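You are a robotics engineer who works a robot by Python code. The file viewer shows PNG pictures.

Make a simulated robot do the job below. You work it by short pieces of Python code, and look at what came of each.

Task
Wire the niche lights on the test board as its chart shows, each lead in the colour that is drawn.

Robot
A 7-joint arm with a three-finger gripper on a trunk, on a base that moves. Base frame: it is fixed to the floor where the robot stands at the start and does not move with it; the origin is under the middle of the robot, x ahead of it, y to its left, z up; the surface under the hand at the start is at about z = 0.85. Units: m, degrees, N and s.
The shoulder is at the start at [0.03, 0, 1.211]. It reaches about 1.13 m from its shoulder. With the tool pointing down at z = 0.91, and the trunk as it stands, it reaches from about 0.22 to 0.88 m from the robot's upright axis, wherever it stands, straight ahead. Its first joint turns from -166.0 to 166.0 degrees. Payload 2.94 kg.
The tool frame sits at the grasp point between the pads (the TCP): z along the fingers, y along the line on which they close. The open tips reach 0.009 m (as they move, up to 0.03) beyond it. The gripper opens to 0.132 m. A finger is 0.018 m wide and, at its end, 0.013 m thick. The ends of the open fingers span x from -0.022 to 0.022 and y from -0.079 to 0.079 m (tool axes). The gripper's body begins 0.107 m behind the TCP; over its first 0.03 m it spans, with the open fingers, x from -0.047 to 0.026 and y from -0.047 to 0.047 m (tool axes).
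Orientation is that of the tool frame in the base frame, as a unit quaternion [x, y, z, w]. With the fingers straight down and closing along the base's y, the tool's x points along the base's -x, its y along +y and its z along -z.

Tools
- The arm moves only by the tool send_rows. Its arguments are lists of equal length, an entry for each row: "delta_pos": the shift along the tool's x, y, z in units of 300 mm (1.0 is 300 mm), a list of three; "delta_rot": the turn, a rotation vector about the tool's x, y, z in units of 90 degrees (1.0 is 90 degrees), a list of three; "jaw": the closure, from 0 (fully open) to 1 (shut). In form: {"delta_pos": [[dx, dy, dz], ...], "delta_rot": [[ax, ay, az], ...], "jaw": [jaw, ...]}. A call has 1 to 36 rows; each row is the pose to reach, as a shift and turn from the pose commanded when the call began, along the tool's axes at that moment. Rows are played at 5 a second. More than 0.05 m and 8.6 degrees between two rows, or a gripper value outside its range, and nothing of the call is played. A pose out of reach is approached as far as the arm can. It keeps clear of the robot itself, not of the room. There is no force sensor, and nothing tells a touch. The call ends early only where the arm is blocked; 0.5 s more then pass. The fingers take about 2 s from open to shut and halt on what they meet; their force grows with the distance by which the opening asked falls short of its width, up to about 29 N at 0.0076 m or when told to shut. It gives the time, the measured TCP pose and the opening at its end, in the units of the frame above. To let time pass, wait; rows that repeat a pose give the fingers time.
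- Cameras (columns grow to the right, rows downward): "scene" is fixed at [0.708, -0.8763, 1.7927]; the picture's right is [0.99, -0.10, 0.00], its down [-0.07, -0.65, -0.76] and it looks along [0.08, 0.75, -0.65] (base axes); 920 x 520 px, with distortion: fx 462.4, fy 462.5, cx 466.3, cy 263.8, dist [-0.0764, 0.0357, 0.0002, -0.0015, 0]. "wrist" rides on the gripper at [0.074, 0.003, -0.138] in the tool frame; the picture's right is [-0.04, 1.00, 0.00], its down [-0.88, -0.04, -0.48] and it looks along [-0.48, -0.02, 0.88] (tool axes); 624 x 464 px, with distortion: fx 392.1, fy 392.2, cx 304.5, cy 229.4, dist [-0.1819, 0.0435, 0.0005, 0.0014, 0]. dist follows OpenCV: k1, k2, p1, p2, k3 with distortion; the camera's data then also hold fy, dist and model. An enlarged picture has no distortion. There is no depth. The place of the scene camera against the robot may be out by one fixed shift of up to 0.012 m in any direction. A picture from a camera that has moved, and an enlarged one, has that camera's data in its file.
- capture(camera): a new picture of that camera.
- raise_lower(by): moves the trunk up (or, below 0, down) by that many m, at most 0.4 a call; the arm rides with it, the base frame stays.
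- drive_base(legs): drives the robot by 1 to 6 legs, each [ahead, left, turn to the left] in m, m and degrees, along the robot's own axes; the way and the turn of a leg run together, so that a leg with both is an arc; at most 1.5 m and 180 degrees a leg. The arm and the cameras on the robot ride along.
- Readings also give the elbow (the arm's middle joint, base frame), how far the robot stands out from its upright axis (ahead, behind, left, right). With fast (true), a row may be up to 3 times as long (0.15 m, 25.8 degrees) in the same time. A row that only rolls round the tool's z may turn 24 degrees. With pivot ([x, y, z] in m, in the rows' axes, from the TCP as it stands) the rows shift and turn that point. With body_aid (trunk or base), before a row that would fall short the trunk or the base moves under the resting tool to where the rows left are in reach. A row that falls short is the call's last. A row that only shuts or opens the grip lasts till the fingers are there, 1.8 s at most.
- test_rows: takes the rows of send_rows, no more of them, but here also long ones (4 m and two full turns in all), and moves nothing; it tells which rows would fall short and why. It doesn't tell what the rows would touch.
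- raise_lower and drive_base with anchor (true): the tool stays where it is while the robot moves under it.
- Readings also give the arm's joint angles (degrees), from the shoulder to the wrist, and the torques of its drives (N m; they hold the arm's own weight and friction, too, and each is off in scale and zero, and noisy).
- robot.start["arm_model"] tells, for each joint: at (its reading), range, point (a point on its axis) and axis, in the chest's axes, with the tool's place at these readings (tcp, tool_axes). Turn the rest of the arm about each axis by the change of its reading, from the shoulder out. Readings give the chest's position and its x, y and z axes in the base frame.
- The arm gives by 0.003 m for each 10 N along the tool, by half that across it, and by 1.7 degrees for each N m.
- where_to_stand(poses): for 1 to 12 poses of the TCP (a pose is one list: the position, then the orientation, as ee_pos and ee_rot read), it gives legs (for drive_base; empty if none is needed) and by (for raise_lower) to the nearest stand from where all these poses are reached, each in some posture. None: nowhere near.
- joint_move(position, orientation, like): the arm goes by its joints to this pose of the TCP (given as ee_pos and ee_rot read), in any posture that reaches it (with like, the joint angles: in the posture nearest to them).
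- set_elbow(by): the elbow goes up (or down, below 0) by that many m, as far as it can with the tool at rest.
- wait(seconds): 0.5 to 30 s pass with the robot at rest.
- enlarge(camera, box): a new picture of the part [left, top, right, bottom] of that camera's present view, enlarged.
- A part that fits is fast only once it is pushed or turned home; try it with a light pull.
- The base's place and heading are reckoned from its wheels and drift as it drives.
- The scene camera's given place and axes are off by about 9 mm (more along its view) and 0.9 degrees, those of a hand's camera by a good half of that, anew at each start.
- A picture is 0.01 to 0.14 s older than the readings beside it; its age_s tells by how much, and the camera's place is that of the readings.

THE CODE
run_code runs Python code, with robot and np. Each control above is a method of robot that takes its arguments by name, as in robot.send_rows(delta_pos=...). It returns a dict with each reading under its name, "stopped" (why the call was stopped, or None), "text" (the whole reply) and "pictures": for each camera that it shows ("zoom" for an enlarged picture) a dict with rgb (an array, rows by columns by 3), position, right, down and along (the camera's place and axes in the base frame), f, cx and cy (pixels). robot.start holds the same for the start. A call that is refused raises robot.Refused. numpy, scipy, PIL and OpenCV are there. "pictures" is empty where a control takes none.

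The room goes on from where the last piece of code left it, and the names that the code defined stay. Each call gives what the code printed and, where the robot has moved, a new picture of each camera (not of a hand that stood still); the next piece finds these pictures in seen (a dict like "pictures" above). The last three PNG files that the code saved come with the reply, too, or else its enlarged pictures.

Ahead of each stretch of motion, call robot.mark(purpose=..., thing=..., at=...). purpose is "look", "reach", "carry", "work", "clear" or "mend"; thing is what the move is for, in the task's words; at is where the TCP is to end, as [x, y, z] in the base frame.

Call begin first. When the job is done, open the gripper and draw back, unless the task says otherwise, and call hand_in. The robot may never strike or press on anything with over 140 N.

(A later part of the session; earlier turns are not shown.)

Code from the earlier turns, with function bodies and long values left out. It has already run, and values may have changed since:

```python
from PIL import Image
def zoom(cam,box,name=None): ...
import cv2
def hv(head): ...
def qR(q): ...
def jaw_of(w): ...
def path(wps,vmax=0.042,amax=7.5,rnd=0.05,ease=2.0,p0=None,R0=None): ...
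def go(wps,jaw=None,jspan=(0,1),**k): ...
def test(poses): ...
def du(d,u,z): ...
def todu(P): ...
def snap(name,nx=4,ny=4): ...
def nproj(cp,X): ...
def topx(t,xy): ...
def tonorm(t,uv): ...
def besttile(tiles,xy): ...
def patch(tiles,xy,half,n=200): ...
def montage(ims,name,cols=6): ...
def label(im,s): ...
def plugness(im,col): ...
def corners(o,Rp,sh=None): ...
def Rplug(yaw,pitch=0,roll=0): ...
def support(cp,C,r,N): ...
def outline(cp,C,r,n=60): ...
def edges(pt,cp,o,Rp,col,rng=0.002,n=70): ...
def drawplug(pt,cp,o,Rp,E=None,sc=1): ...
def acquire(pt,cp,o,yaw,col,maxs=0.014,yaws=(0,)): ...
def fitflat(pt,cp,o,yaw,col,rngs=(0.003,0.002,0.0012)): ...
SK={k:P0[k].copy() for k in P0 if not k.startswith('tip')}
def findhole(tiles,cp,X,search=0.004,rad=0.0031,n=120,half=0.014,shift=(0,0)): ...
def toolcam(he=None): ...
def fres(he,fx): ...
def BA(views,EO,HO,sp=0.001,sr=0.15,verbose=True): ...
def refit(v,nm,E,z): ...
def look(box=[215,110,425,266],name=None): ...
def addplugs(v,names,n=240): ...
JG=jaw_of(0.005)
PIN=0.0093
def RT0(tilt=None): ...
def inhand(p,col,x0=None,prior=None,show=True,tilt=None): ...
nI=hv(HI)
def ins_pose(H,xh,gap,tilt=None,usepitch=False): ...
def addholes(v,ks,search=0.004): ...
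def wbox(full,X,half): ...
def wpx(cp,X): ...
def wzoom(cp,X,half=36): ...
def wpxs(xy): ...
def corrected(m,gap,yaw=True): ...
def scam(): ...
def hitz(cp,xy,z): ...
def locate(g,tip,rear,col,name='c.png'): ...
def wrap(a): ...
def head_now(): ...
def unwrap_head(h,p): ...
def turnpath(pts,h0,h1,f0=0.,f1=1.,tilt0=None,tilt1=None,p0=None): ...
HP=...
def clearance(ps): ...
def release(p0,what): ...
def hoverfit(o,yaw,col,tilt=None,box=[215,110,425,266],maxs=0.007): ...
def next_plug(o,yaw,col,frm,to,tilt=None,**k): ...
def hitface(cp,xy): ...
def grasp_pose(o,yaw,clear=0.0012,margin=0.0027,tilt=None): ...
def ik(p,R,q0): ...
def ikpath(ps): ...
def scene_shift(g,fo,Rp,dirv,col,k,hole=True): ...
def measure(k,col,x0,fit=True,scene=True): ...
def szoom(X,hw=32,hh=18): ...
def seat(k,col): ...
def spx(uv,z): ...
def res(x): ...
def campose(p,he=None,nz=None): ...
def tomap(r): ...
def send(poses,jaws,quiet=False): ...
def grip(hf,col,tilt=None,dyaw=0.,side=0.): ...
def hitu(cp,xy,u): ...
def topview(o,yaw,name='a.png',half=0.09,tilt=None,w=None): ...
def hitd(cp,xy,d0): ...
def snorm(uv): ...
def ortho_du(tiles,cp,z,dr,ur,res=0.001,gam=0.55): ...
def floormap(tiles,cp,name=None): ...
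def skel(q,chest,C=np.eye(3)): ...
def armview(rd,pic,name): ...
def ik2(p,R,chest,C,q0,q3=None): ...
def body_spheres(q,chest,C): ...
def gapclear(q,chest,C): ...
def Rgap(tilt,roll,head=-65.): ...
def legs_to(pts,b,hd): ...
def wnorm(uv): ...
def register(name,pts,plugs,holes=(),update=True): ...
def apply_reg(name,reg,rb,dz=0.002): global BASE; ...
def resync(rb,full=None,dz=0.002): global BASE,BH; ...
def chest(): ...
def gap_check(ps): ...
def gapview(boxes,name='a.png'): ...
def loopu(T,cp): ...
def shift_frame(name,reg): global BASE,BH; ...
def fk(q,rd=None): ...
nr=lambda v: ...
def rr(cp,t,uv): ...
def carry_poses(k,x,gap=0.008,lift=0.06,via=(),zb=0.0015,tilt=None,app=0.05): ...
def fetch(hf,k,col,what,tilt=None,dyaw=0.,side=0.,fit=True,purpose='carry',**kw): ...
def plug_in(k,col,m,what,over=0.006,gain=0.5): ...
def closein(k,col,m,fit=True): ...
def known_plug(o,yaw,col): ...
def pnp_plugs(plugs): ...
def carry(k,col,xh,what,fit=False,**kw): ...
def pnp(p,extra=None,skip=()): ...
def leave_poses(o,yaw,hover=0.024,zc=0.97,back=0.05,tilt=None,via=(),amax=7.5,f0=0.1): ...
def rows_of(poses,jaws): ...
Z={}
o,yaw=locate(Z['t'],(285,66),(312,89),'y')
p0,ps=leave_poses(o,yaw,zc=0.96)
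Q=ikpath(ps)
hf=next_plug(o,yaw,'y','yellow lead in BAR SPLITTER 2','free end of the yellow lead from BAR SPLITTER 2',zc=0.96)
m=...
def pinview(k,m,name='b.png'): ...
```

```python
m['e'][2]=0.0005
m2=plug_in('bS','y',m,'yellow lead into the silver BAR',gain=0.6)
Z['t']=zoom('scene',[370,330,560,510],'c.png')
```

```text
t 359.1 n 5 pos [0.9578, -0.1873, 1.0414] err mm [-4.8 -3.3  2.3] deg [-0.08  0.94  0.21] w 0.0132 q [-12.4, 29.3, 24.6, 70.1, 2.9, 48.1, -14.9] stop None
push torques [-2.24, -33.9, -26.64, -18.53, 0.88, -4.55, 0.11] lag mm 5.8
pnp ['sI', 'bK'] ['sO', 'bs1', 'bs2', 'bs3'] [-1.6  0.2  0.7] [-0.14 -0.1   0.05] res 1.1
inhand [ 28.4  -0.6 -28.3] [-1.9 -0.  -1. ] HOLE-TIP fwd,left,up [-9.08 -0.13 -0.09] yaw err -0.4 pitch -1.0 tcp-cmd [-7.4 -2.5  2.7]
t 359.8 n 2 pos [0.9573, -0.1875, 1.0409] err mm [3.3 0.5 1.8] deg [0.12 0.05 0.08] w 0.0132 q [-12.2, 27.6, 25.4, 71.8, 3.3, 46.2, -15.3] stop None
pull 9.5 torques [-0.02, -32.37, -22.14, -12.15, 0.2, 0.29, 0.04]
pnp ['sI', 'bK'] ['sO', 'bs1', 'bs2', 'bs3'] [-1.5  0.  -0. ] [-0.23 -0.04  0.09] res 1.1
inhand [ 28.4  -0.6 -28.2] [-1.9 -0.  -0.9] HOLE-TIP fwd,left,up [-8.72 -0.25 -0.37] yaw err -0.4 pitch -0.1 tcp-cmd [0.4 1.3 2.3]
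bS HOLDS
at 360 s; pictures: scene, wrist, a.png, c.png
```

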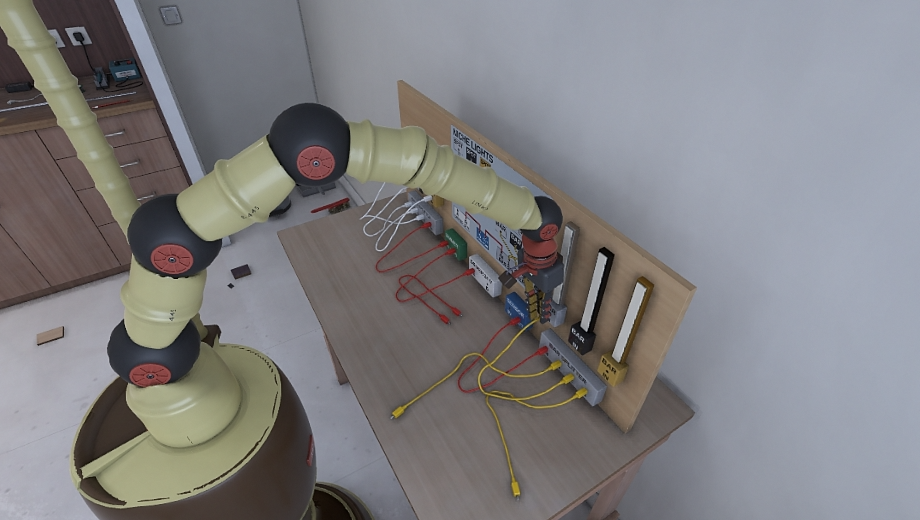

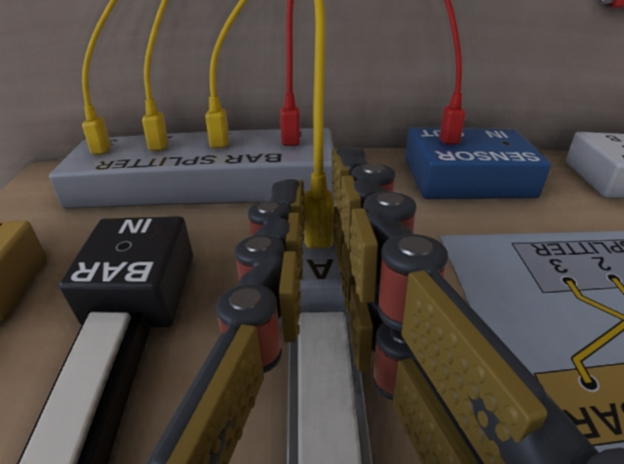

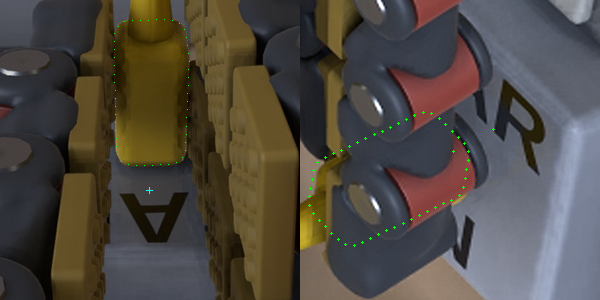

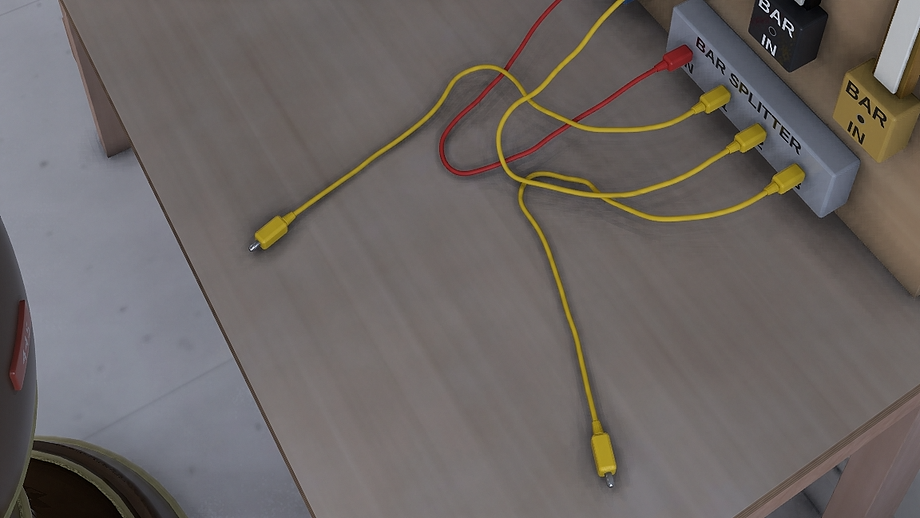

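```python
o,yaw=locate(Z['t'],(611,487),(599,435),'y')
p0,ps=leave_poses(o,yaw,zc=0.98); Q=ikpath(ps); print(len(ps))
assert np.abs(Q[:,6]).max()<168 and Q[:,7].max()<0.5
hf=next_plug(o,yaw,'y','yellow lead in the silver BAR','free end of the yellow lead from BAR SPLITTER 3',zc=0.98)
```

```text
scene plug [ 0.8551 -0.5071  0.8548] du [0.558 0.823 0.855] yaw -87.6 e 0.02
ik end [  8.1  25.6  37.4  80.5 -15.2  35.8  92.5   0. ] min [-12.  16.  25.  72. -15.  36. -15.   0.] max [ 8. 27. 37. 85.  3. 47. 93.  0.]
20
face clearance mm [3, 26, 52, 59, 67, 75, 84, 94, 103, 111, 120, 130, 140, 145, 151, 157, 159, 167, 171, 172] table 24.9
t 360.7 n 2 pos [0.9549, -0.1869, 1.0412] err mm [-0.9  0.3  2.1] deg [ 0.26  0.09 -0.38] w 0.0298 q [-12.3, 27.5, 25.4, 71.9, 3.1, 46.1, -14.6] stop None
t 365.1 n 20 pos [0.8529, -0.4776, 0.9096] err mm [-1.   0.4  3. ] deg [ 0.39  0.48 -0.18] w 0.0298 q [8.2, 25.2, 36.9, 80.9, -14.4, 36.5, 91.8] stop None
wrist plug [ 0.8559 -0.5087  0.8548] yaw -87.4 e 0.08 moved [ 0.8 -1.6  0. ] | free dz 1.8 ypr [-87.7  -0.    0.2] | tcp-cmd [-0.7  0.5  3.3]
at 365 s; pictures: scene, wrist, c.png, a.png
```

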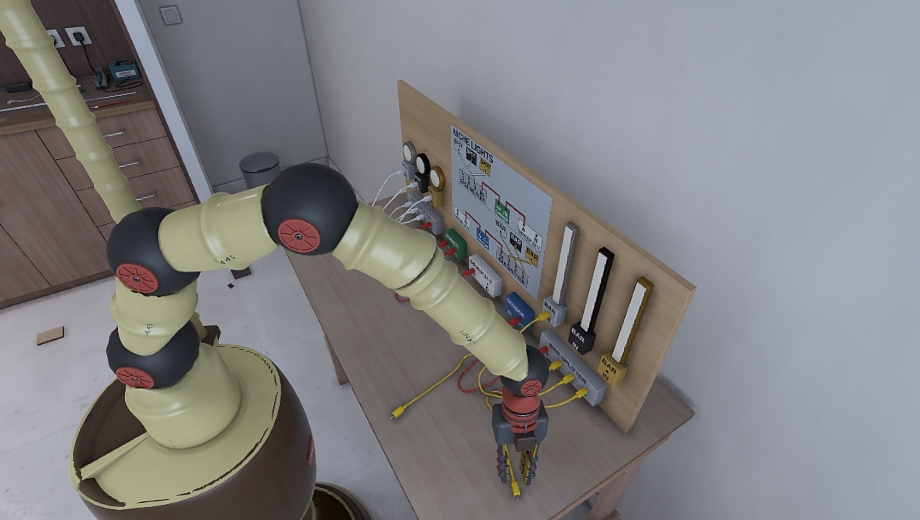

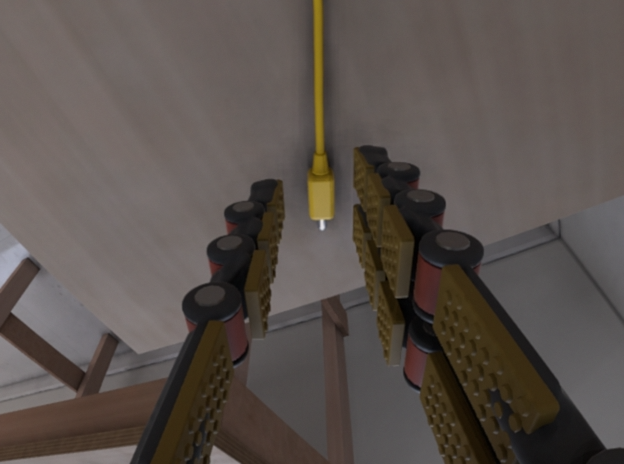

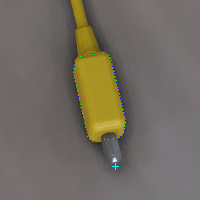

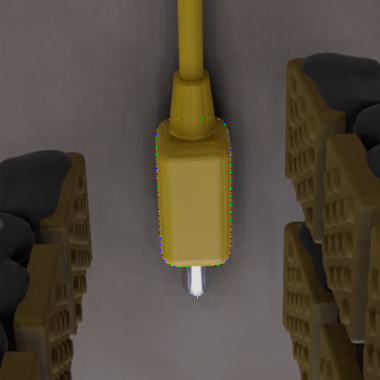

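```python
m=fetch(hf,'bK','y','yellow lead from BAR SPLITTER 3 to the black BAR',dyaw=-1.0,lift=0.08,via=[du(0.645,0.70,1.03)],app=0.05,zb=0.0025,fit=False)
pinview('bK',m,'c.png')
```

```text
t 366.9 n 3 pos [0.8532, -0.4796, 0.8813] err mm [-2.4  0.3  1.7] deg [ 0.4   0.42 -0.03] w 0.0132 q [8.4, 27.7, 37.9, 79.6, -15.2, 34.4, 93.4] stop None
inhand mm [ 27.89  -0.32 -25.39] ypr [-1.   0.8 -0. ] sd [0.34 0.06 0.35] [0.1 1.3 0.5] n 86 rms 0.5
face clearance mm [170, 171, 173, 173, 173, 173, 166, 159, 152, 147, 140, 133, 124, 112, 99, 87, 74, 49, 25, 17] table 6.1
ik end [ -4.7  30.3  24.4  69.8   4.2  47.1 -23.3   0. ] min [ -5.  16.  24.  70. -16.  35. -25.   0.] max [ 8. 30. 38. 87.  5. 47. 94.  0.]
t 371.5 n 20 pos [0.978, -0.2785, 1.0397] err mm [-2.2  1.   3.3] deg [0.29 0.32 0.13] w 0.0132 q [-4.3, 29.4, 24.5, 70.3, 4.9, 47.5, -24.2] stop None
pnp ['sI', 'bK', 'bG'] ['sO', 'bS', 'bsI', 'bs3'] [-2.3 -0.4 -0. ] [-0.08  0.07 -0.01] res 1.6
scene: shift along ray -0.1 mm, quality 1.0, hole off [0.1 0.2]
inhand [ 28.4  -0.5 -26.1] [-1.5  0.9  0.3] HOLE-TIP fwd,left,up [ 8.61 -1.94  0.38] yaw err -0.1 pitch 0.5 tcp-cmd [-2.3  0.9  2.3]
t 372.7 n 1 pos [0.9847, -0.2772, 1.0387] err mm [-0.8  1.4  2.1] deg [0.29 0.32 0.13] w 0.0132 q [-4.3, 30.2, 24.2, 69.4, 4.8, 47.8, -24.0] stop None
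pnp ['sI', 'bK', 'bG'] ['sO', 'bS', 'bsI', 'bs3'] [-1.5  0.2  0.6] [-0.09  0.05  0.01] res 1.9
scene: shift along ray 1.2 mm, quality 1.0, hole off [0.1 0.3]
inhand [ 28.3  -0.5 -26.1] [-1.7  0.8 -1.3] HOLE-TIP fwd,left,up [ 4.06 -0.58  1.19] yaw err -0.3 pitch 0.5 tcp-cmd [-2.8  0.7  1.1]
t 374.0 n 1 pos [0.985, -0.2784, 1.0392] err mm [-1.7  0.   1.9] deg [0.29 0.32 0.13] w 0.0132 q [-4.3, 30.3, 24.1, 69.3, 4.8, 48.0, -24.1] stop None
pnp ['sI', 'bK', 'bG'] ['sO', 'bS', 'bsI', 'bs3'] [-2.4  0.4  0.9] [0.04 0.08 0.02] res 1.8
scene: shift along ray 3.5 mm, quality 1.1, hole off [0.2 0.5]
inhand [ 28.3  -0.5 -26.1] [-1.8  1.  -1.5] HOLE-TIP fwd,left,up [3.21 0.39 0.02] yaw err -0.4 pitch 0.6 tcp-cmd [-2.9  0.   1.5]
at 374 s; pictures: scene, wrist, b.png, a.png, c.png
```

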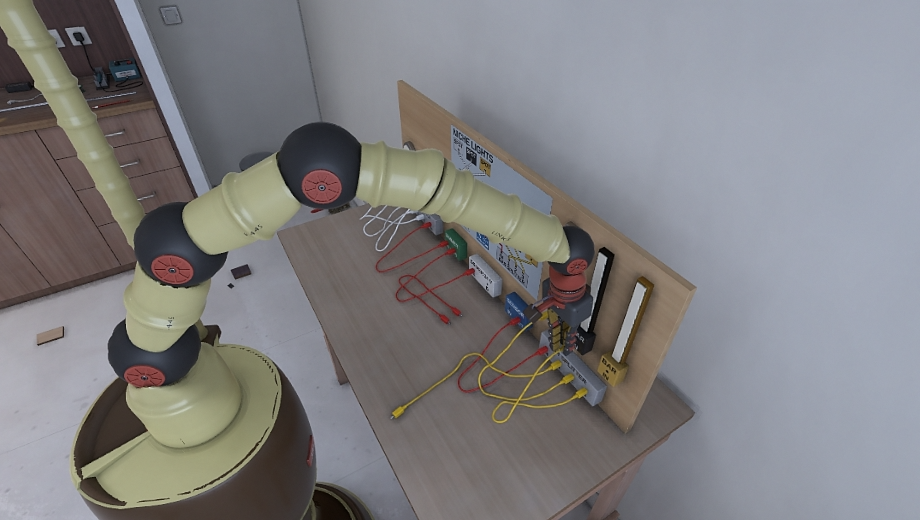

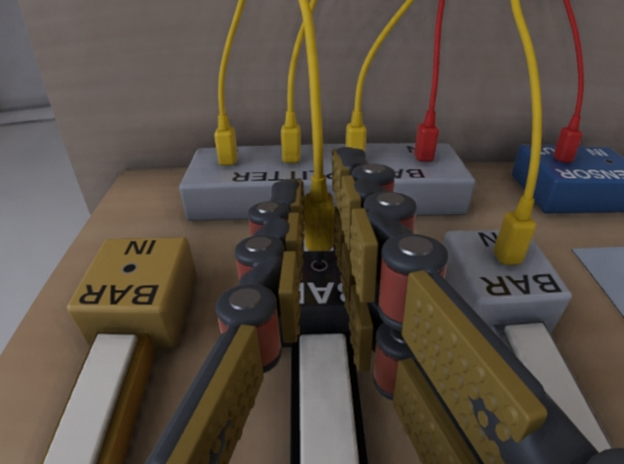

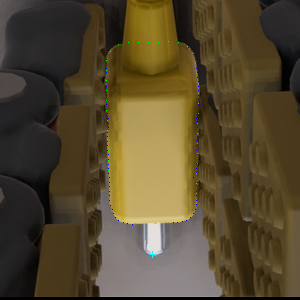

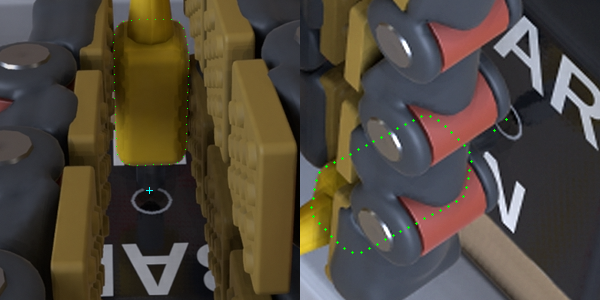

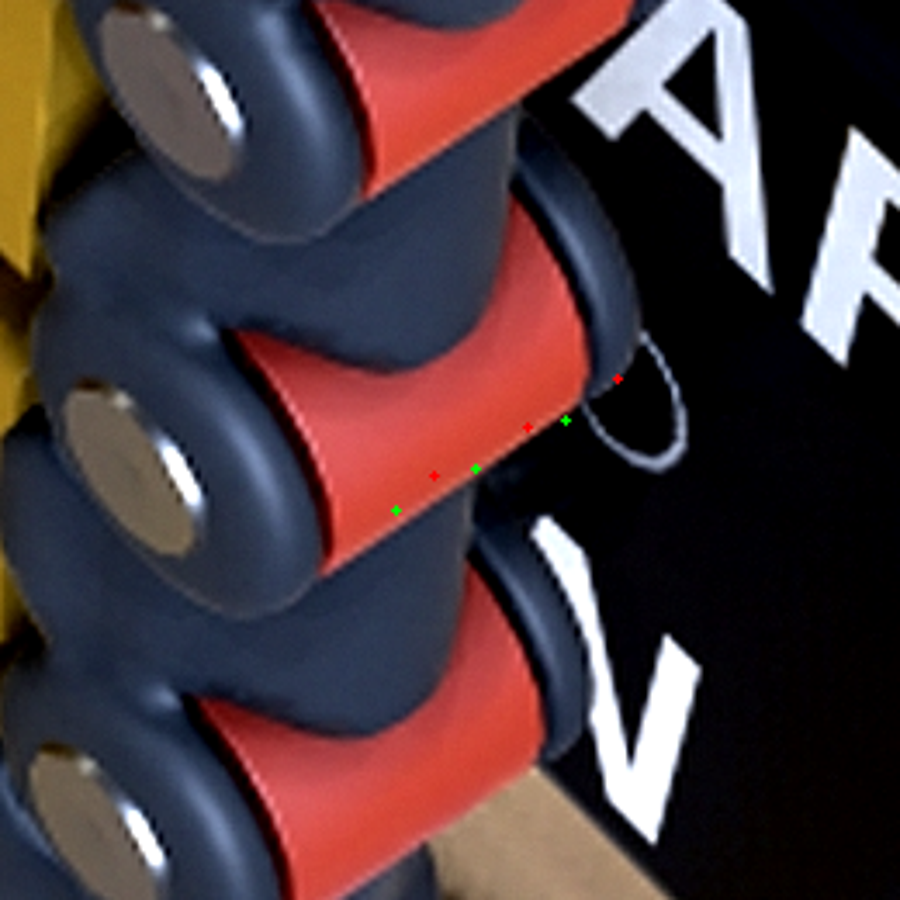

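```python
m['e'][2]=0.0003
m2=plug_in('bK','y',m,'yellow lead into the black BAR',gain=0.6)
Z['t']=zoom('scene',[370,330,560,510],'c.png')
```

```text
t 375.4 n 6 pos [0.9985, -0.2739, 1.0393] err mm [-4.9 -3.5  1.6] deg [ 0.08  1.33 -0.1 ] w 0.0132 q [-4.7, 33.4, 22.5, 65.8, 4.4, 50.9, -23.2] stop None
push torques [-2.11, -36.71, -28.16, -18.57, 0.74, -3.98, 0.07] lag mm 5.9
pnp ['sI', 'bG'] ['sO', 'bS', 'bs3'] [-1.5 -0.2  0.2] [0.01 0.08 0.03] res 0.4
inhand [ 28.3  -0.6 -26. ] [-2.1  1.  -1.2] HOLE-TIP fwd,left,up [-9.03  0.64 -0.43] yaw err -0.7 pitch -0.2 tcp-cmd [-8.  -2.7  2.2]
t 376.3 n 2 pos [0.9981, -0.274, 1.0389] err mm [2.4 0.  1.2] deg [0.37 0.45 0.14] w 0.0132 q [-4.5, 32.1, 23.2, 67.2, 4.8, 49.3, -23.7] stop None
pull 8.5 torques [1.58, -36.31, -24.15, -12.03, 0.02, -0.2, 0.08]
pnp ['sI', 'bG'] ['sO', 'bS', 'bsI', 'bs3'] [-1.3 -0.2  0.8] [0.04 0.09 0.16] res 0.5
inhand [ 28.3  -0.6 -26. ] [-2.1  1.1 -1.2] HOLE-TIP fwd,left,up [-8.94  0.63 -0.57] yaw err -0.7 pitch 0.7 tcp-cmd [-0.8  0.7  1.7]
bK HOLDS
at 376 s; pictures: scene, wrist, a.png, c.png
```

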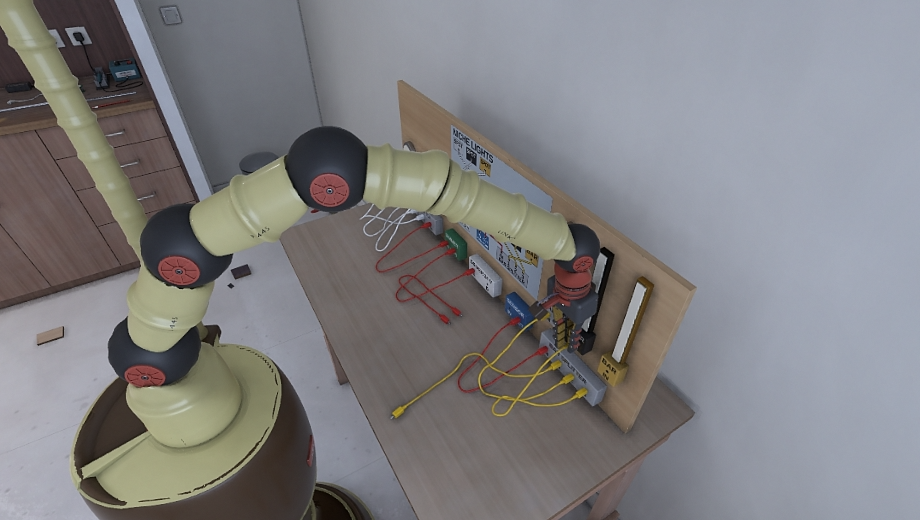

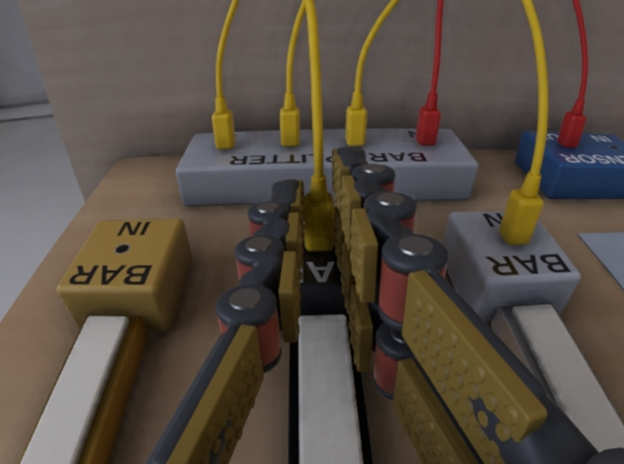

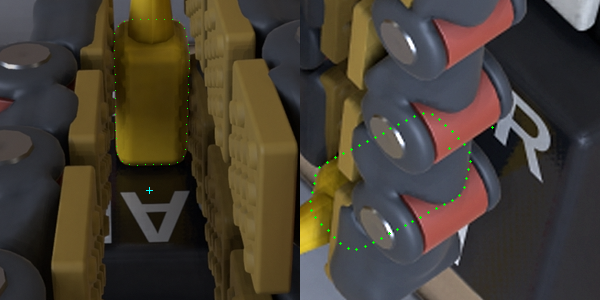

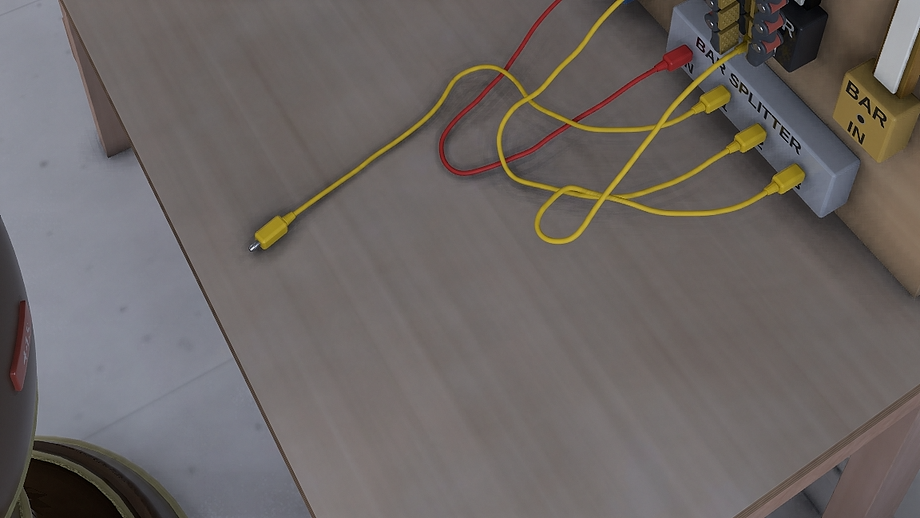

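```python
o,yaw=locate(Z['t'],(250,249),(284,224),'y')
kw=dict(zc=1.0,back=0.08,amax=8.2,f0=0.05)
p0,ps=leave_poses(o,yaw,**kw); Q=ikpath(ps); print(len(ps)); clearance(ps)
print(np.round([todu(p) for p,R in ps],3))
print(robot.test_rows(**rows_of(ps,[JG]*len(ps)))['text'])
```

```text
scene plug [ 0.6129 -0.302   0.8548] du [0.426 0.534 0.855] yaw -141.6 e 0.08
ik end [-13.4   4.5  48.3 104.5  -7.3  30.9 162.2   0. ] min [-13.  -1.  23.  67. -13.  31. -23.   0.] max [ -4.  32.  48. 106.   4.  50. 162.   0.]
26
face clearance mm [1, 14, 31, 48, 65, 78, 91, 103, 114, 126, 139, 152, 159, 167, 177, 183, 183, 184, 186, 190, 196, 203, 213, 221, 226, 227] table 24.9
[[0.784 0.672 1.048]
 [0.77  0.672 1.061]
 [0.75  0.672 1.065]
 [0.729 0.671 1.068]
 [0.709 0.668 1.069]
 [0.694 0.663 1.068]
 [0.68  0.657 1.065]
 [0.667 0.649 1.061]
 [0.653 0.641 1.057]
 [0.64  0.633 1.052]
 [0.626 0.626 1.048]
 [0.613 0.618 1.044]
 [0.599 0.61  1.04 ]
 [0.586 0.603 1.036]
 [0.572 0.595 1.032]
 [0.559 0.587 1.028]
 [0.545 0.579 1.024]
 [0.532 0.572 1.02 ]
 [0.518 0.564 1.015]
 [0.505 0.556 1.011]
 [0.491 0.549 1.007]
 [0.48  0.542 1.   ]
 [0.468 0.536 0.985]
 [0.46  0.531 0.946]
 [0.456 0.528 0.916]
 [0.454 0.528 0.907]]
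every row is in reach
at 376 s; pictures: scene, wrist, c.png
```

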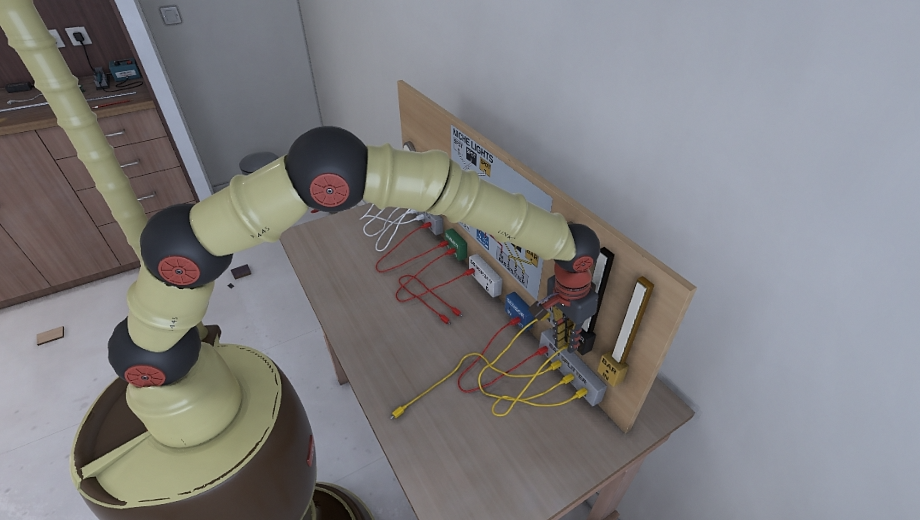

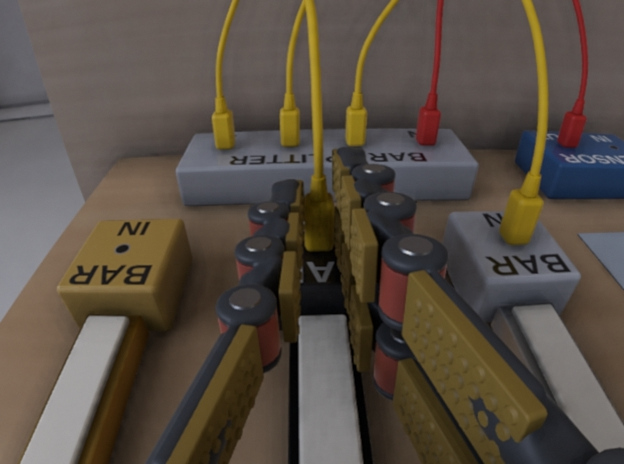

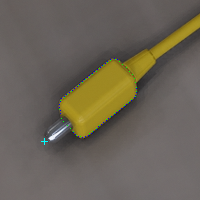

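```python
hf=next_plug(o,yaw,'y','yellow lead in the black BAR','free end of the yellow lead from BAR SPLITTER 1',**kw)
```

```text
face clearance mm [1, 14, 31, 48, 65, 78, 91, 103, 114, 126, 139, 152, 159, 167, 177, 183, 183, 184, 186, 190, 196, 203, 213, 221, 226, 227] table 24.9
t 377.3 n 2 pos [0.9978, -0.2754, 1.0404] err mm [ 0.3 -2.2  2.7] deg [0.27 0.43 0.02] w 0.03 q [-4.6, 32.3, 23.1, 67.0, 4.7, 49.3, -23.6] stop None
t 383.6 n 26 pos [0.6367, -0.2853, 0.9093] err mm [ 1.  -1.4  2.7] deg [ 0.33  0.38 -0.16] w 0.03 q [-12.8, 4.7, 47.6, 104.8, -6.4, 31.4, 160.9] stop None
wrist plug [ 0.6134 -0.3024  0.8548] yaw -141.6 e 0.07 moved [ 0.5 -0.4  0. ] | free dz 1.3 ypr [-141.5   -0.1   -0.7] | tcp-cmd [ 1.1 -1.2  2.3]
at 384 s; pictures: scene, wrist, a.png
```

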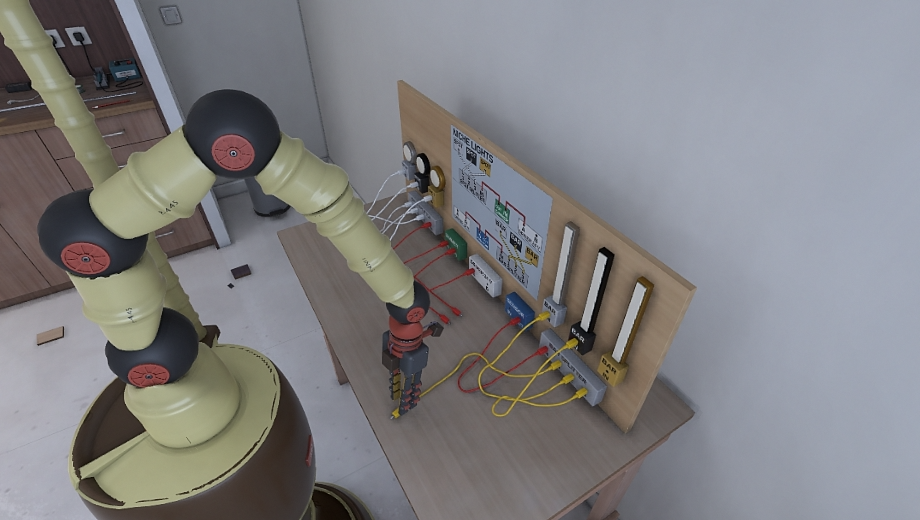

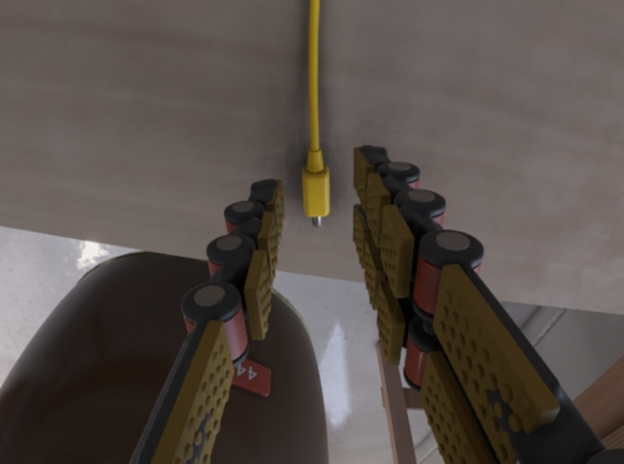

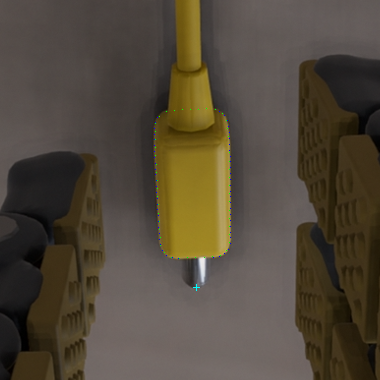

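```python
hf2=dict(hf); hf2['o']=hf['o']-hv(hf['yaw'])*0.001
m=fetch(hf2,'bG','y','yellow lead from BAR SPLITTER 1 to the gold BAR',dyaw=-1.0,lift=0.06,via=[du(0.49,0.66,0.99),du(0.62,0.765,1.035)],app=0.05,zb=0.0025,fit=False)
pinview('bG',m,'c.png')
```

```text
t 385.5 n 3 pos [0.6357, -0.2827, 0.8817] err mm [-0.4  0.   1.5] deg [ 0.13  0.41 -0.01] w 0.0131 q [-13.1, 8.2, 48.9, 103.1, -6.9, 28.3, 162.9] stop None
inhand mm [ 29.49  -0.1  -26.38] ypr [-0.4 -0.2  1.7] sd [0.39 0.07 0.38] [0.2 1.2 0.6] n 86 rms 0.56
face clearance mm [226, 224, 221, 220, 223, 229, 237, 246, 256, 259, 256, 248, 239, 227, 212, 199, 186, 174, 159, 144, 127, 110, 94, 78, 51, 27, 18] table 6.9
ik end [  2.6  37.8  19.1  64.3   5.3  51.  -30.5   0. ] min [-14.   3.  19.  64. -17.  29. -32.   0.] max [  6.  38.  49. 105.   6.  51. 164.   0.]
t 391.5 n 27 pos [1.02, -0.3685, 1.0394] err mm [ 1.2 -1.8  2.2] deg [ 0.28  0.09 -0.06] w 0.0131 q [3.0, 36.4, 19.9, 64.8, 5.8, 50.9, -31.0] stop None
pnp ['bG'] ['bK', 'bsI', 'bs2'] [-1.6 -0.5  0.8] [-0.13 -0.12 -0.09] res 1.2
scene: shift along ray -1.3 mm, quality 1.3, hole off [-0.2 -0.4]
inhand [ 30.   -0.3 -27.1] [-1.2 -0.1  1.9] HOLE-TIP fwd,left,up [8.21 1.21 0.5 ] yaw err -0.5 pitch 0.0 tcp-cmd [-1.  -1.4  1.9]
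t 392.2 n 1 pos [1.023, -0.3675, 1.0376] err mm [ 0.3 -3.6  0. ] deg [ 0.28  0.09 -0.06] w 0.0131 q [2.8, 37.0, 19.6, 64.1, 5.8, 51.2, -30.8] stop None
pnp ['bG'] ['bK', 'bsI', 'bs1', 'bs2'] [-2.4 -0.4  0.5] [-0.06 -0.03 -0.03] res 1.3
scene: shift along ray -2.3 mm, quality 1.4, hole off [0. 0.]
inhand [ 29.9  -0.5 -27.1] [-1.8  0.2  1.2] HOLE-TIP fwd,left,up [3.71 1.43 1.01] yaw err -1.2 pitch 0.3 tcp-cmd [-0.8 -2.2  1. ]
t 393.2 n 1 pos [1.0249, -0.3658, 1.0394] err mm [ 1.1 -2.4  1.2] deg [ 0.29  0.19 -0.22] w 0.0131 q [2.8, 37.1, 19.5, 63.9, 5.9, 51.6, -31.8] stop None
pnp ['bG'] ['bK', 'bsI', 'bs1', 'bs2'] [-2.2  0.1  0.3] [-0.06 -0.07 -0.06] res 1.1
scene: shift along ray -0.4 mm, quality 1.3, hole off [0. 0.]
inhand [ 29.9  -0.5 -27. ] [-1.7  0.4  0.8] HOLE-TIP fwd,left,up [ 3.07  0.42 -0.45] yaw err -0.1 pitch 0.4 tcp-cmd [-1.3 -2.2  1.8]
at 393 s; pictures: scene, wrist, b.png, a.png, c.png
```

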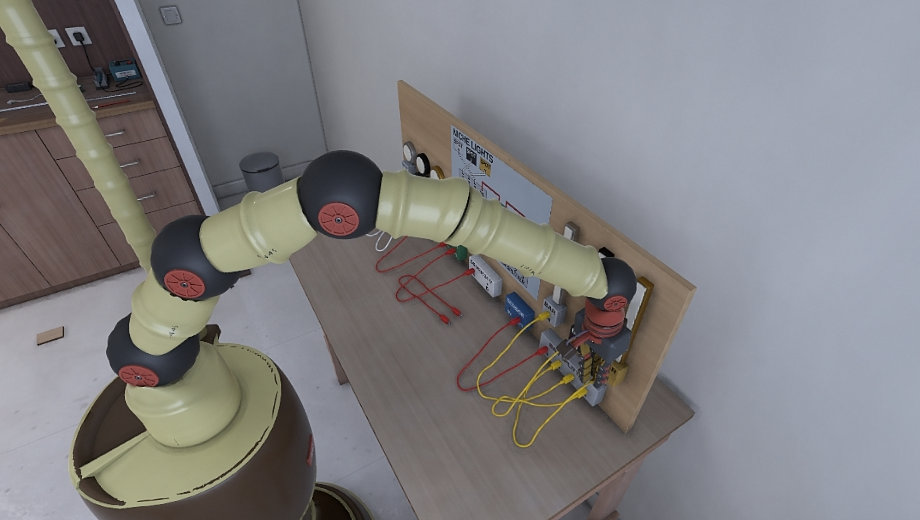

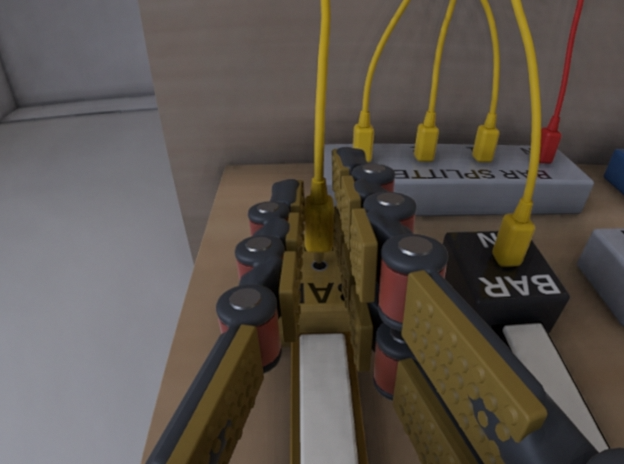

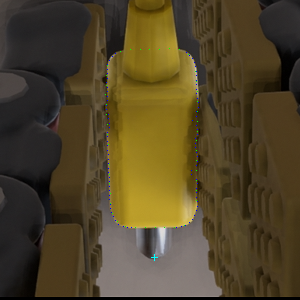

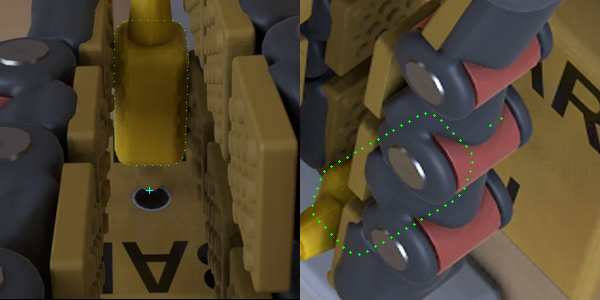

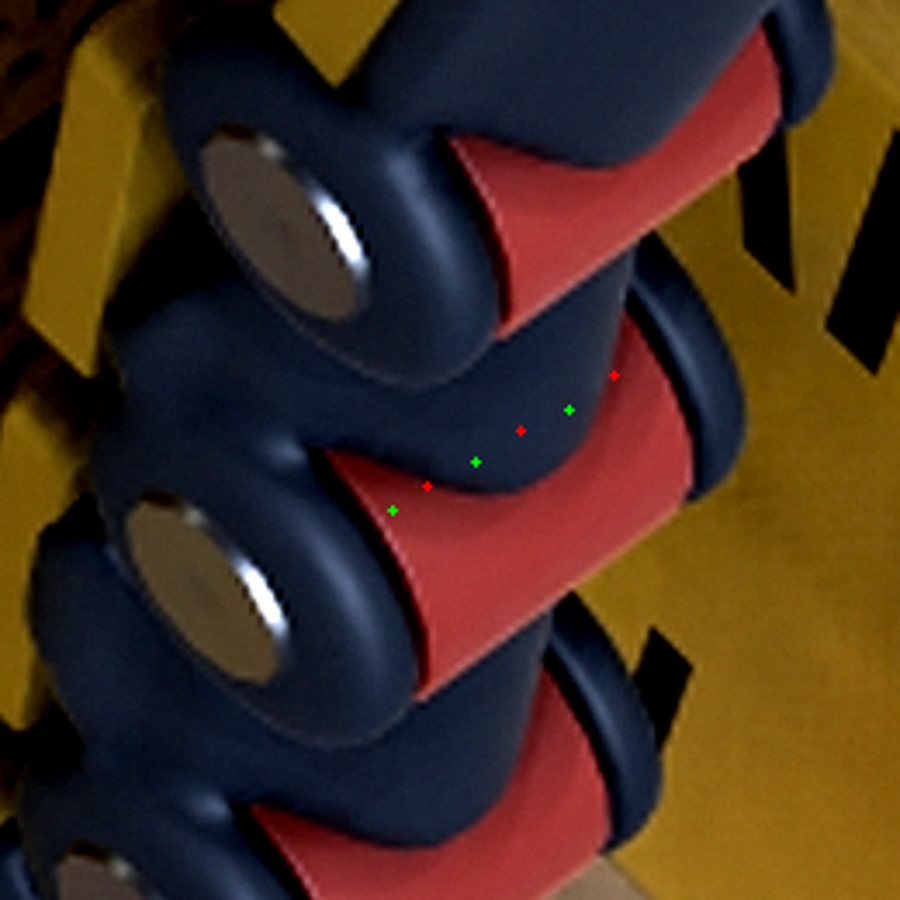

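```python
m['e'][2]=0.0
m2=plug_in('bG','y',m,'yellow lead into the gold BAR',gain=0.6)
Z['t']=zoom('scene',[370,225,540,345],'c.png')
```

```text
t 394.6 n 6 pos [1.0353, -0.3615, 1.0405] err mm [-5.  -6.1  2.1] deg [ 0.05  0.85 -0.47] w 0.0131 q [2.2, 40.0, 18.0, 60.7, 5.2, 54.0, -30.5] stop None
push torques [-5.97, -38.31, -26.75, -16.9, 1.86, -3.06, 0.05] lag mm 7.1
pnp [] ['bK', 'bs1', 'bs2'] [-1.3  0.4  0.6] [-0.07 -0.1   0.01] res 0.5
inhand [ 30.   -0.8 -27. ] [-2.8  0.5 -0.5] HOLE-TIP fwd,left,up [-8.83  0.33 -1.18] yaw err -1.2 pitch -0.3 tcp-cmd [-7.1 -4.5  2.8]
t 395.4 n 2 pos [1.035, -0.3616, 1.0402] err mm [ 1.9 -2.8  1.8] deg [ 0.17  0.28 -0.34] w 0.0131 q [2.3, 39.0, 18.5, 61.7, 5.4, 52.9, -30.8] stop None
pull 8.0 torques [-1.41, -36.72, -23.89, -12.95, 0.7, -0.28, 0.0]
pnp [] ['bK', 'bs1', 'bs2'] [-0.7  0.8  1.1] [-0.   -0.11  0.01] res 0.4
inhand [ 29.9  -0.8 -27. ] [-2.7  0.4 -0.4] HOLE-TIP fwd,left,up [-8.61  0.35 -1.36] yaw err -1.1 pitch 0.3 tcp-cmd [-0.2 -1.3  2.6]
bG HOLDS
at 395 s; pictures: scene, wrist, a.png, c.png
```

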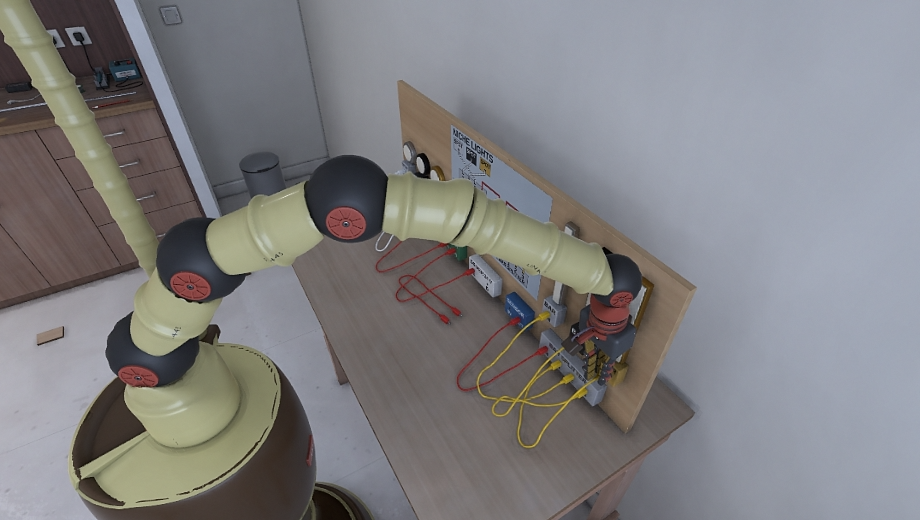

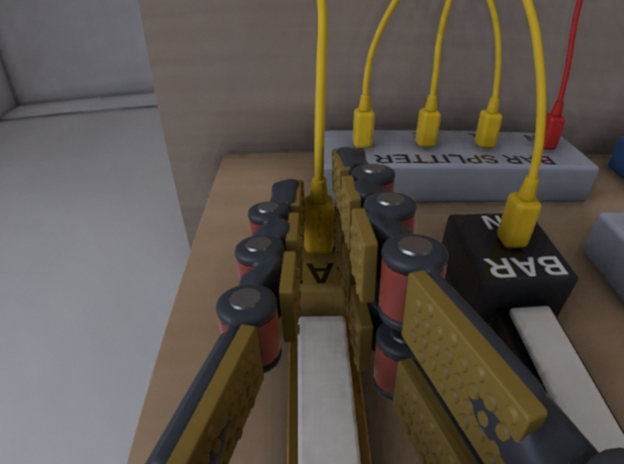

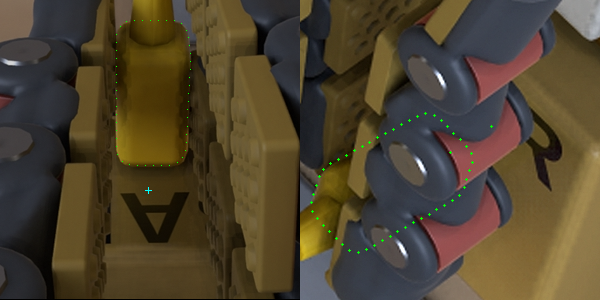

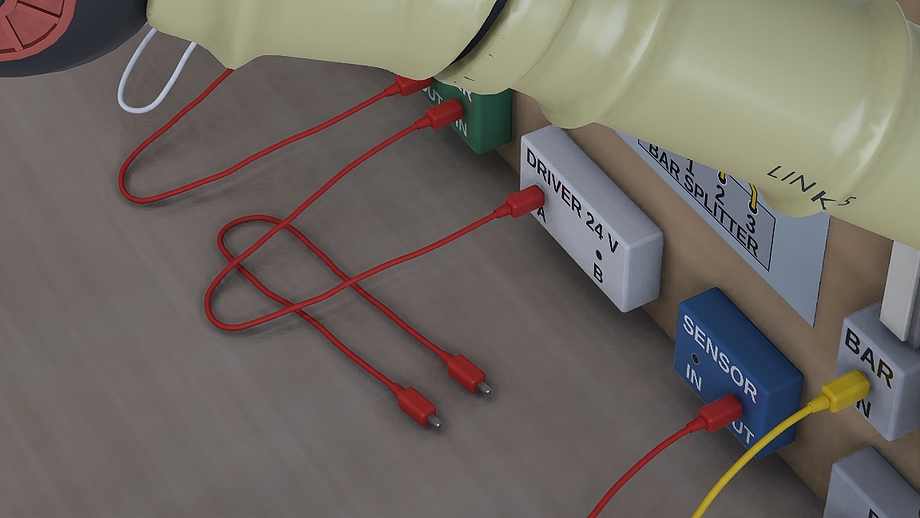

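```python
oa,ya=locate(Z['t'],(440,427),(402,393),'r',name='b.png')
o,yaw=locate(Z['t'],(492,393),(450,360),'r')
topview(o,yaw)
kw=dict(zc=1.0,back=0.075,via=[du(0.69,0.52,1.075)],f0=0.15)
p0,ps=leave_poses(o,yaw,**kw); Q=ikpath(ps); print(len(ps)); clearance(ps)
print(np.round([todu(p) for p,R in ps],3))
```

```text
scene plug [ 0.7581 -0.0332  0.8548] du [0.672 0.353 0.855] yaw -54.1 e 0.04
scene plug [ 0.7921 -0.0083  0.8548] du [0.713 0.345 0.855] yaw -53.8 e 0.02
ik end [-39.4  32.9  31.8  75.5 -14.   41.2 104.6   0. ] min [-39.  14.  18.  62. -14.  41. -33.   0.] max [  4.  39.  32.  88.   6.  53. 105.   0.]
17
face clearance mm [3, 27, 67, 77, 77, 77, 78, 80, 80, 77, 71, 66, 62, 59, 59, 59, 59] table 24.9
[[0.781 0.764 1.049]
 [0.757 0.764 1.064]
 [0.717 0.757 1.072]
 [0.706 0.723 1.074]
 [0.703 0.681 1.074]
 [0.699 0.64  1.074]
 [0.696 0.598 1.074]
 [0.693 0.556 1.075]
 [0.692 0.515 1.071]
 [0.694 0.476 1.058]
 [0.698 0.438 1.043]
 [0.701 0.4   1.027]
 [0.705 0.362 1.012]
 [0.707 0.334 0.988]
 [0.708 0.323 0.948]
 [0.708 0.318 0.917]
 [0.708 0.316 0.907]]
at 395 s; pictures: b.png, c.png, a.png
```

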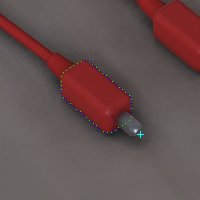

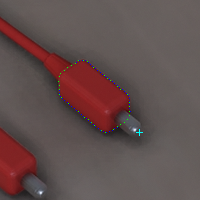

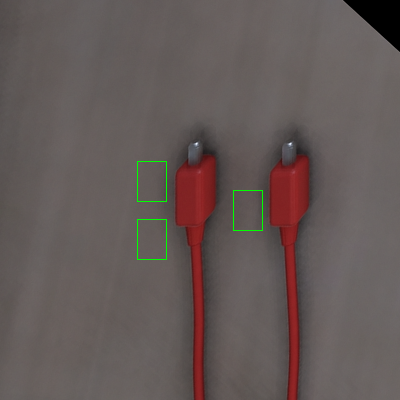

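```python
hf=next_plug(o,yaw,'r','yellow lead in the gold BAR','last red lead',**kw)
montage([seat(k,'y') for k in ['bs1','bs2','bs3','bS','bK','bG']],'b.png')
```

```text
face clearance mm [3, 27, 67, 77, 77, 77, 78, 80, 80, 77, 71, 66, 62, 59, 59, 59, 59] table 24.9
t 396.4 n 2 pos [1.0328, -0.3579, 1.0386] err mm [-2.1  0.1  0.2] deg [0.05 0.13 0.01] w 0.0301 q [2.2, 38.7, 18.7, 62.1, 5.5, 52.6, -31.3] stop None
t 400.8 n 17 pos [0.7731, 0.0161, 0.9101] err mm [-1.8  0.9  3.5] deg [ 0.13  0.12 -0.18] w 0.0301 q [-39.0, 31.4, 32.2, 76.5, -13.4, 41.0, 104.0] stop None
wrist plug [ 0.7932 -0.0092  0.8548] yaw -53.7 e 0.07 moved [ 1.1 -0.9  0. ] | free dz 1.6 ypr [-54.   -0.5   0.3] | tcp-cmd [-1.4  0.   3.6]
bs1 gap mm 0.02 side,up [-0.03 -0.01] ypr [ 0.   0.7 -1.3]
bs2 gap mm 0.15 side,up [0.07 0.04] ypr [-0.3  0.8 -3.4]
bs3 gap mm -0.10 side,up [-0.06 -0.02] ypr [-0.5  0.2 -0.5]
bS gap mm 0.33 side,up [-0.03 -0.02] ypr [ 0.1  0.5 -0.2]
bK gap mm 0.06 side,up [-0.26 -0.13] ypr [ 0.2  0.3 -2.8]
bG gap mm 0.04 side,up [0.03 0.02] ypr [-0.6 -0.3 -1.5]
at 401 s; pictures: scene, wrist, a.png, b.png
```

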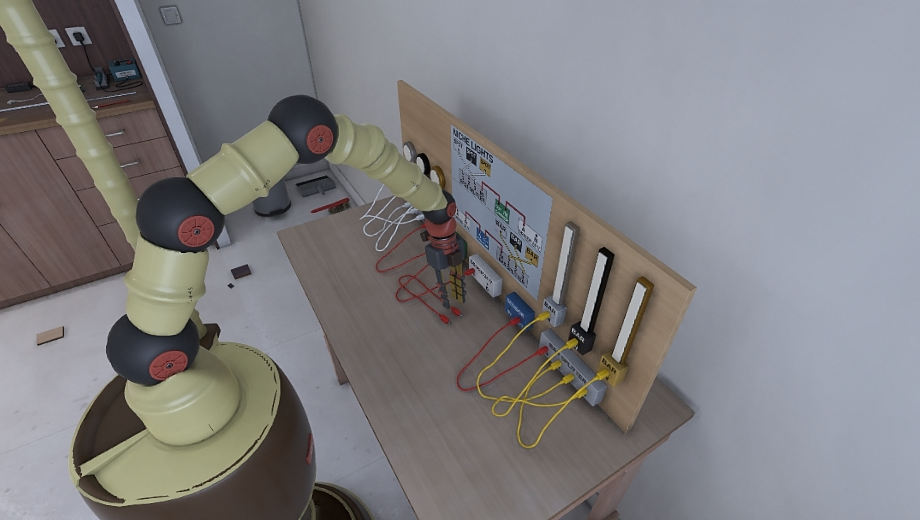

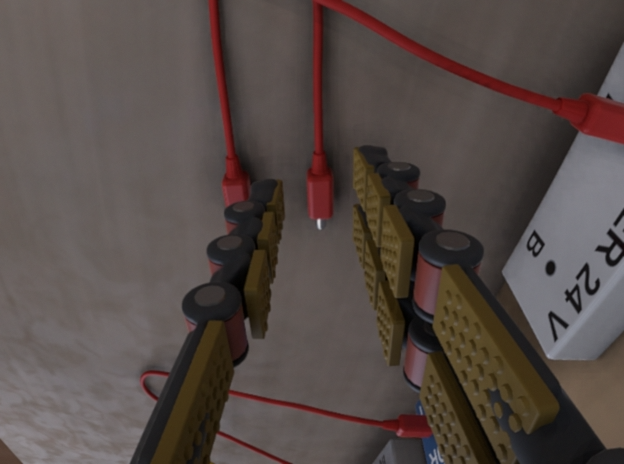

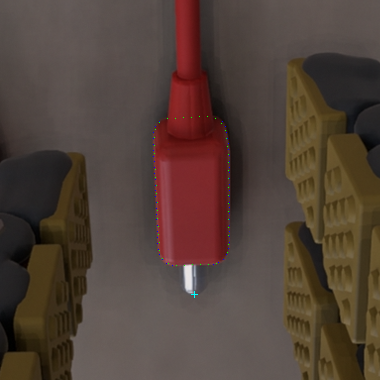

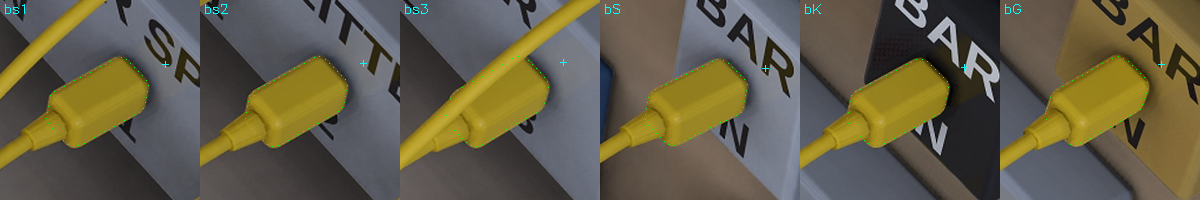

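```python
hf2=dict(hf); hf2['o']=hf['o']-hv(hf['yaw'])*0.0008
m=fetch(hf2,'B','r','last red lead to DRIVER B',dyaw=-1.0,lift=0.04,app=0.035,zb=0.002,fit=False)
pinview('B',m,'c.png')
```

```text
t 402.7 n 3 pos [0.7753, 0.0158, 0.8827] err mm [-1.7  0.6  3.4] deg [-0.12  0.48 -0.13] w 0.0134 q [-38.9, 34.3, 32.6, 74.8, -13.7, 39.8, 105.2] stop None
inhand mm [ 29.51  -0.22 -25.57] ypr [-0.6  0.4  1.3] sd [0.35 0.06 0.35] [0.2 1.2 0.6] n 86 rms 0.58
face clearance mm [57, 56, 56, 55, 56, 57, 55, 55, 54, 54, 54, 54, 50, 26, 18] table 5.8
ik end [-34.   34.   28.   75.6  -2.4  33.3  10.9   0. ] min [-39.  29.  28.  75. -14.  30.  11.   0.] max [-34.  34.  33.  81.  -2.  40. 105.   0.]
t 406.2 n 15 pos [0.8349, 0.0331, 0.9322] err mm [0.5 0.5 5.1] deg [ 0.24  0.2  -0.08] w 0.0134 q [-34.0, 32.9, 28.3, 75.8, -2.0, 33.7, 10.6] stop None
pnp ['B', 'sI'] ['A', 'sO'] [-1.3 -0.1  0.7] [-0.02  0.04  0.01] res 1.5
scene: shift along ray 1.1 mm, quality 1.9, hole off [ 0.1 -0.1]
inhand [ 29.9  -0.3 -26.1] [-1.   0.4  1.6] HOLE-TIP fwd,left,up [ 6.81 -0.75 -2.09] yaw err -0.2 pitch 0.2 tcp-cmd [-0.4  0.8  4.2]
t 407.5 n 1 pos [0.8388, 0.0336, 0.93] err mm [1.2 0.1 4.3] deg [ 0.25  0.2  -0.19] w 0.0134 q [-33.9, 33.5, 28.1, 75.2, -2.0, 34.0, 10.5] stop None
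pnp ['B', 'sI'] ['A'] [-2.4 -0.4  0.8] [ 0.01  0.06 -0.03] res 1.3
scene: shift along ray 1.1 mm, quality 2.0, hole off [ 0.1 -0.1]
inhand [ 29.9  -0.3 -26.1] [-1.   0.5  1.6] HOLE-TIP fwd,left,up [ 3.59 -0.28 -0.78] yaw err -0.1 pitch 0.5 tcp-cmd [-0.4  0.7  4.3]
at 408 s; pictures: scene, wrist, b.png, a.png, c.png
```

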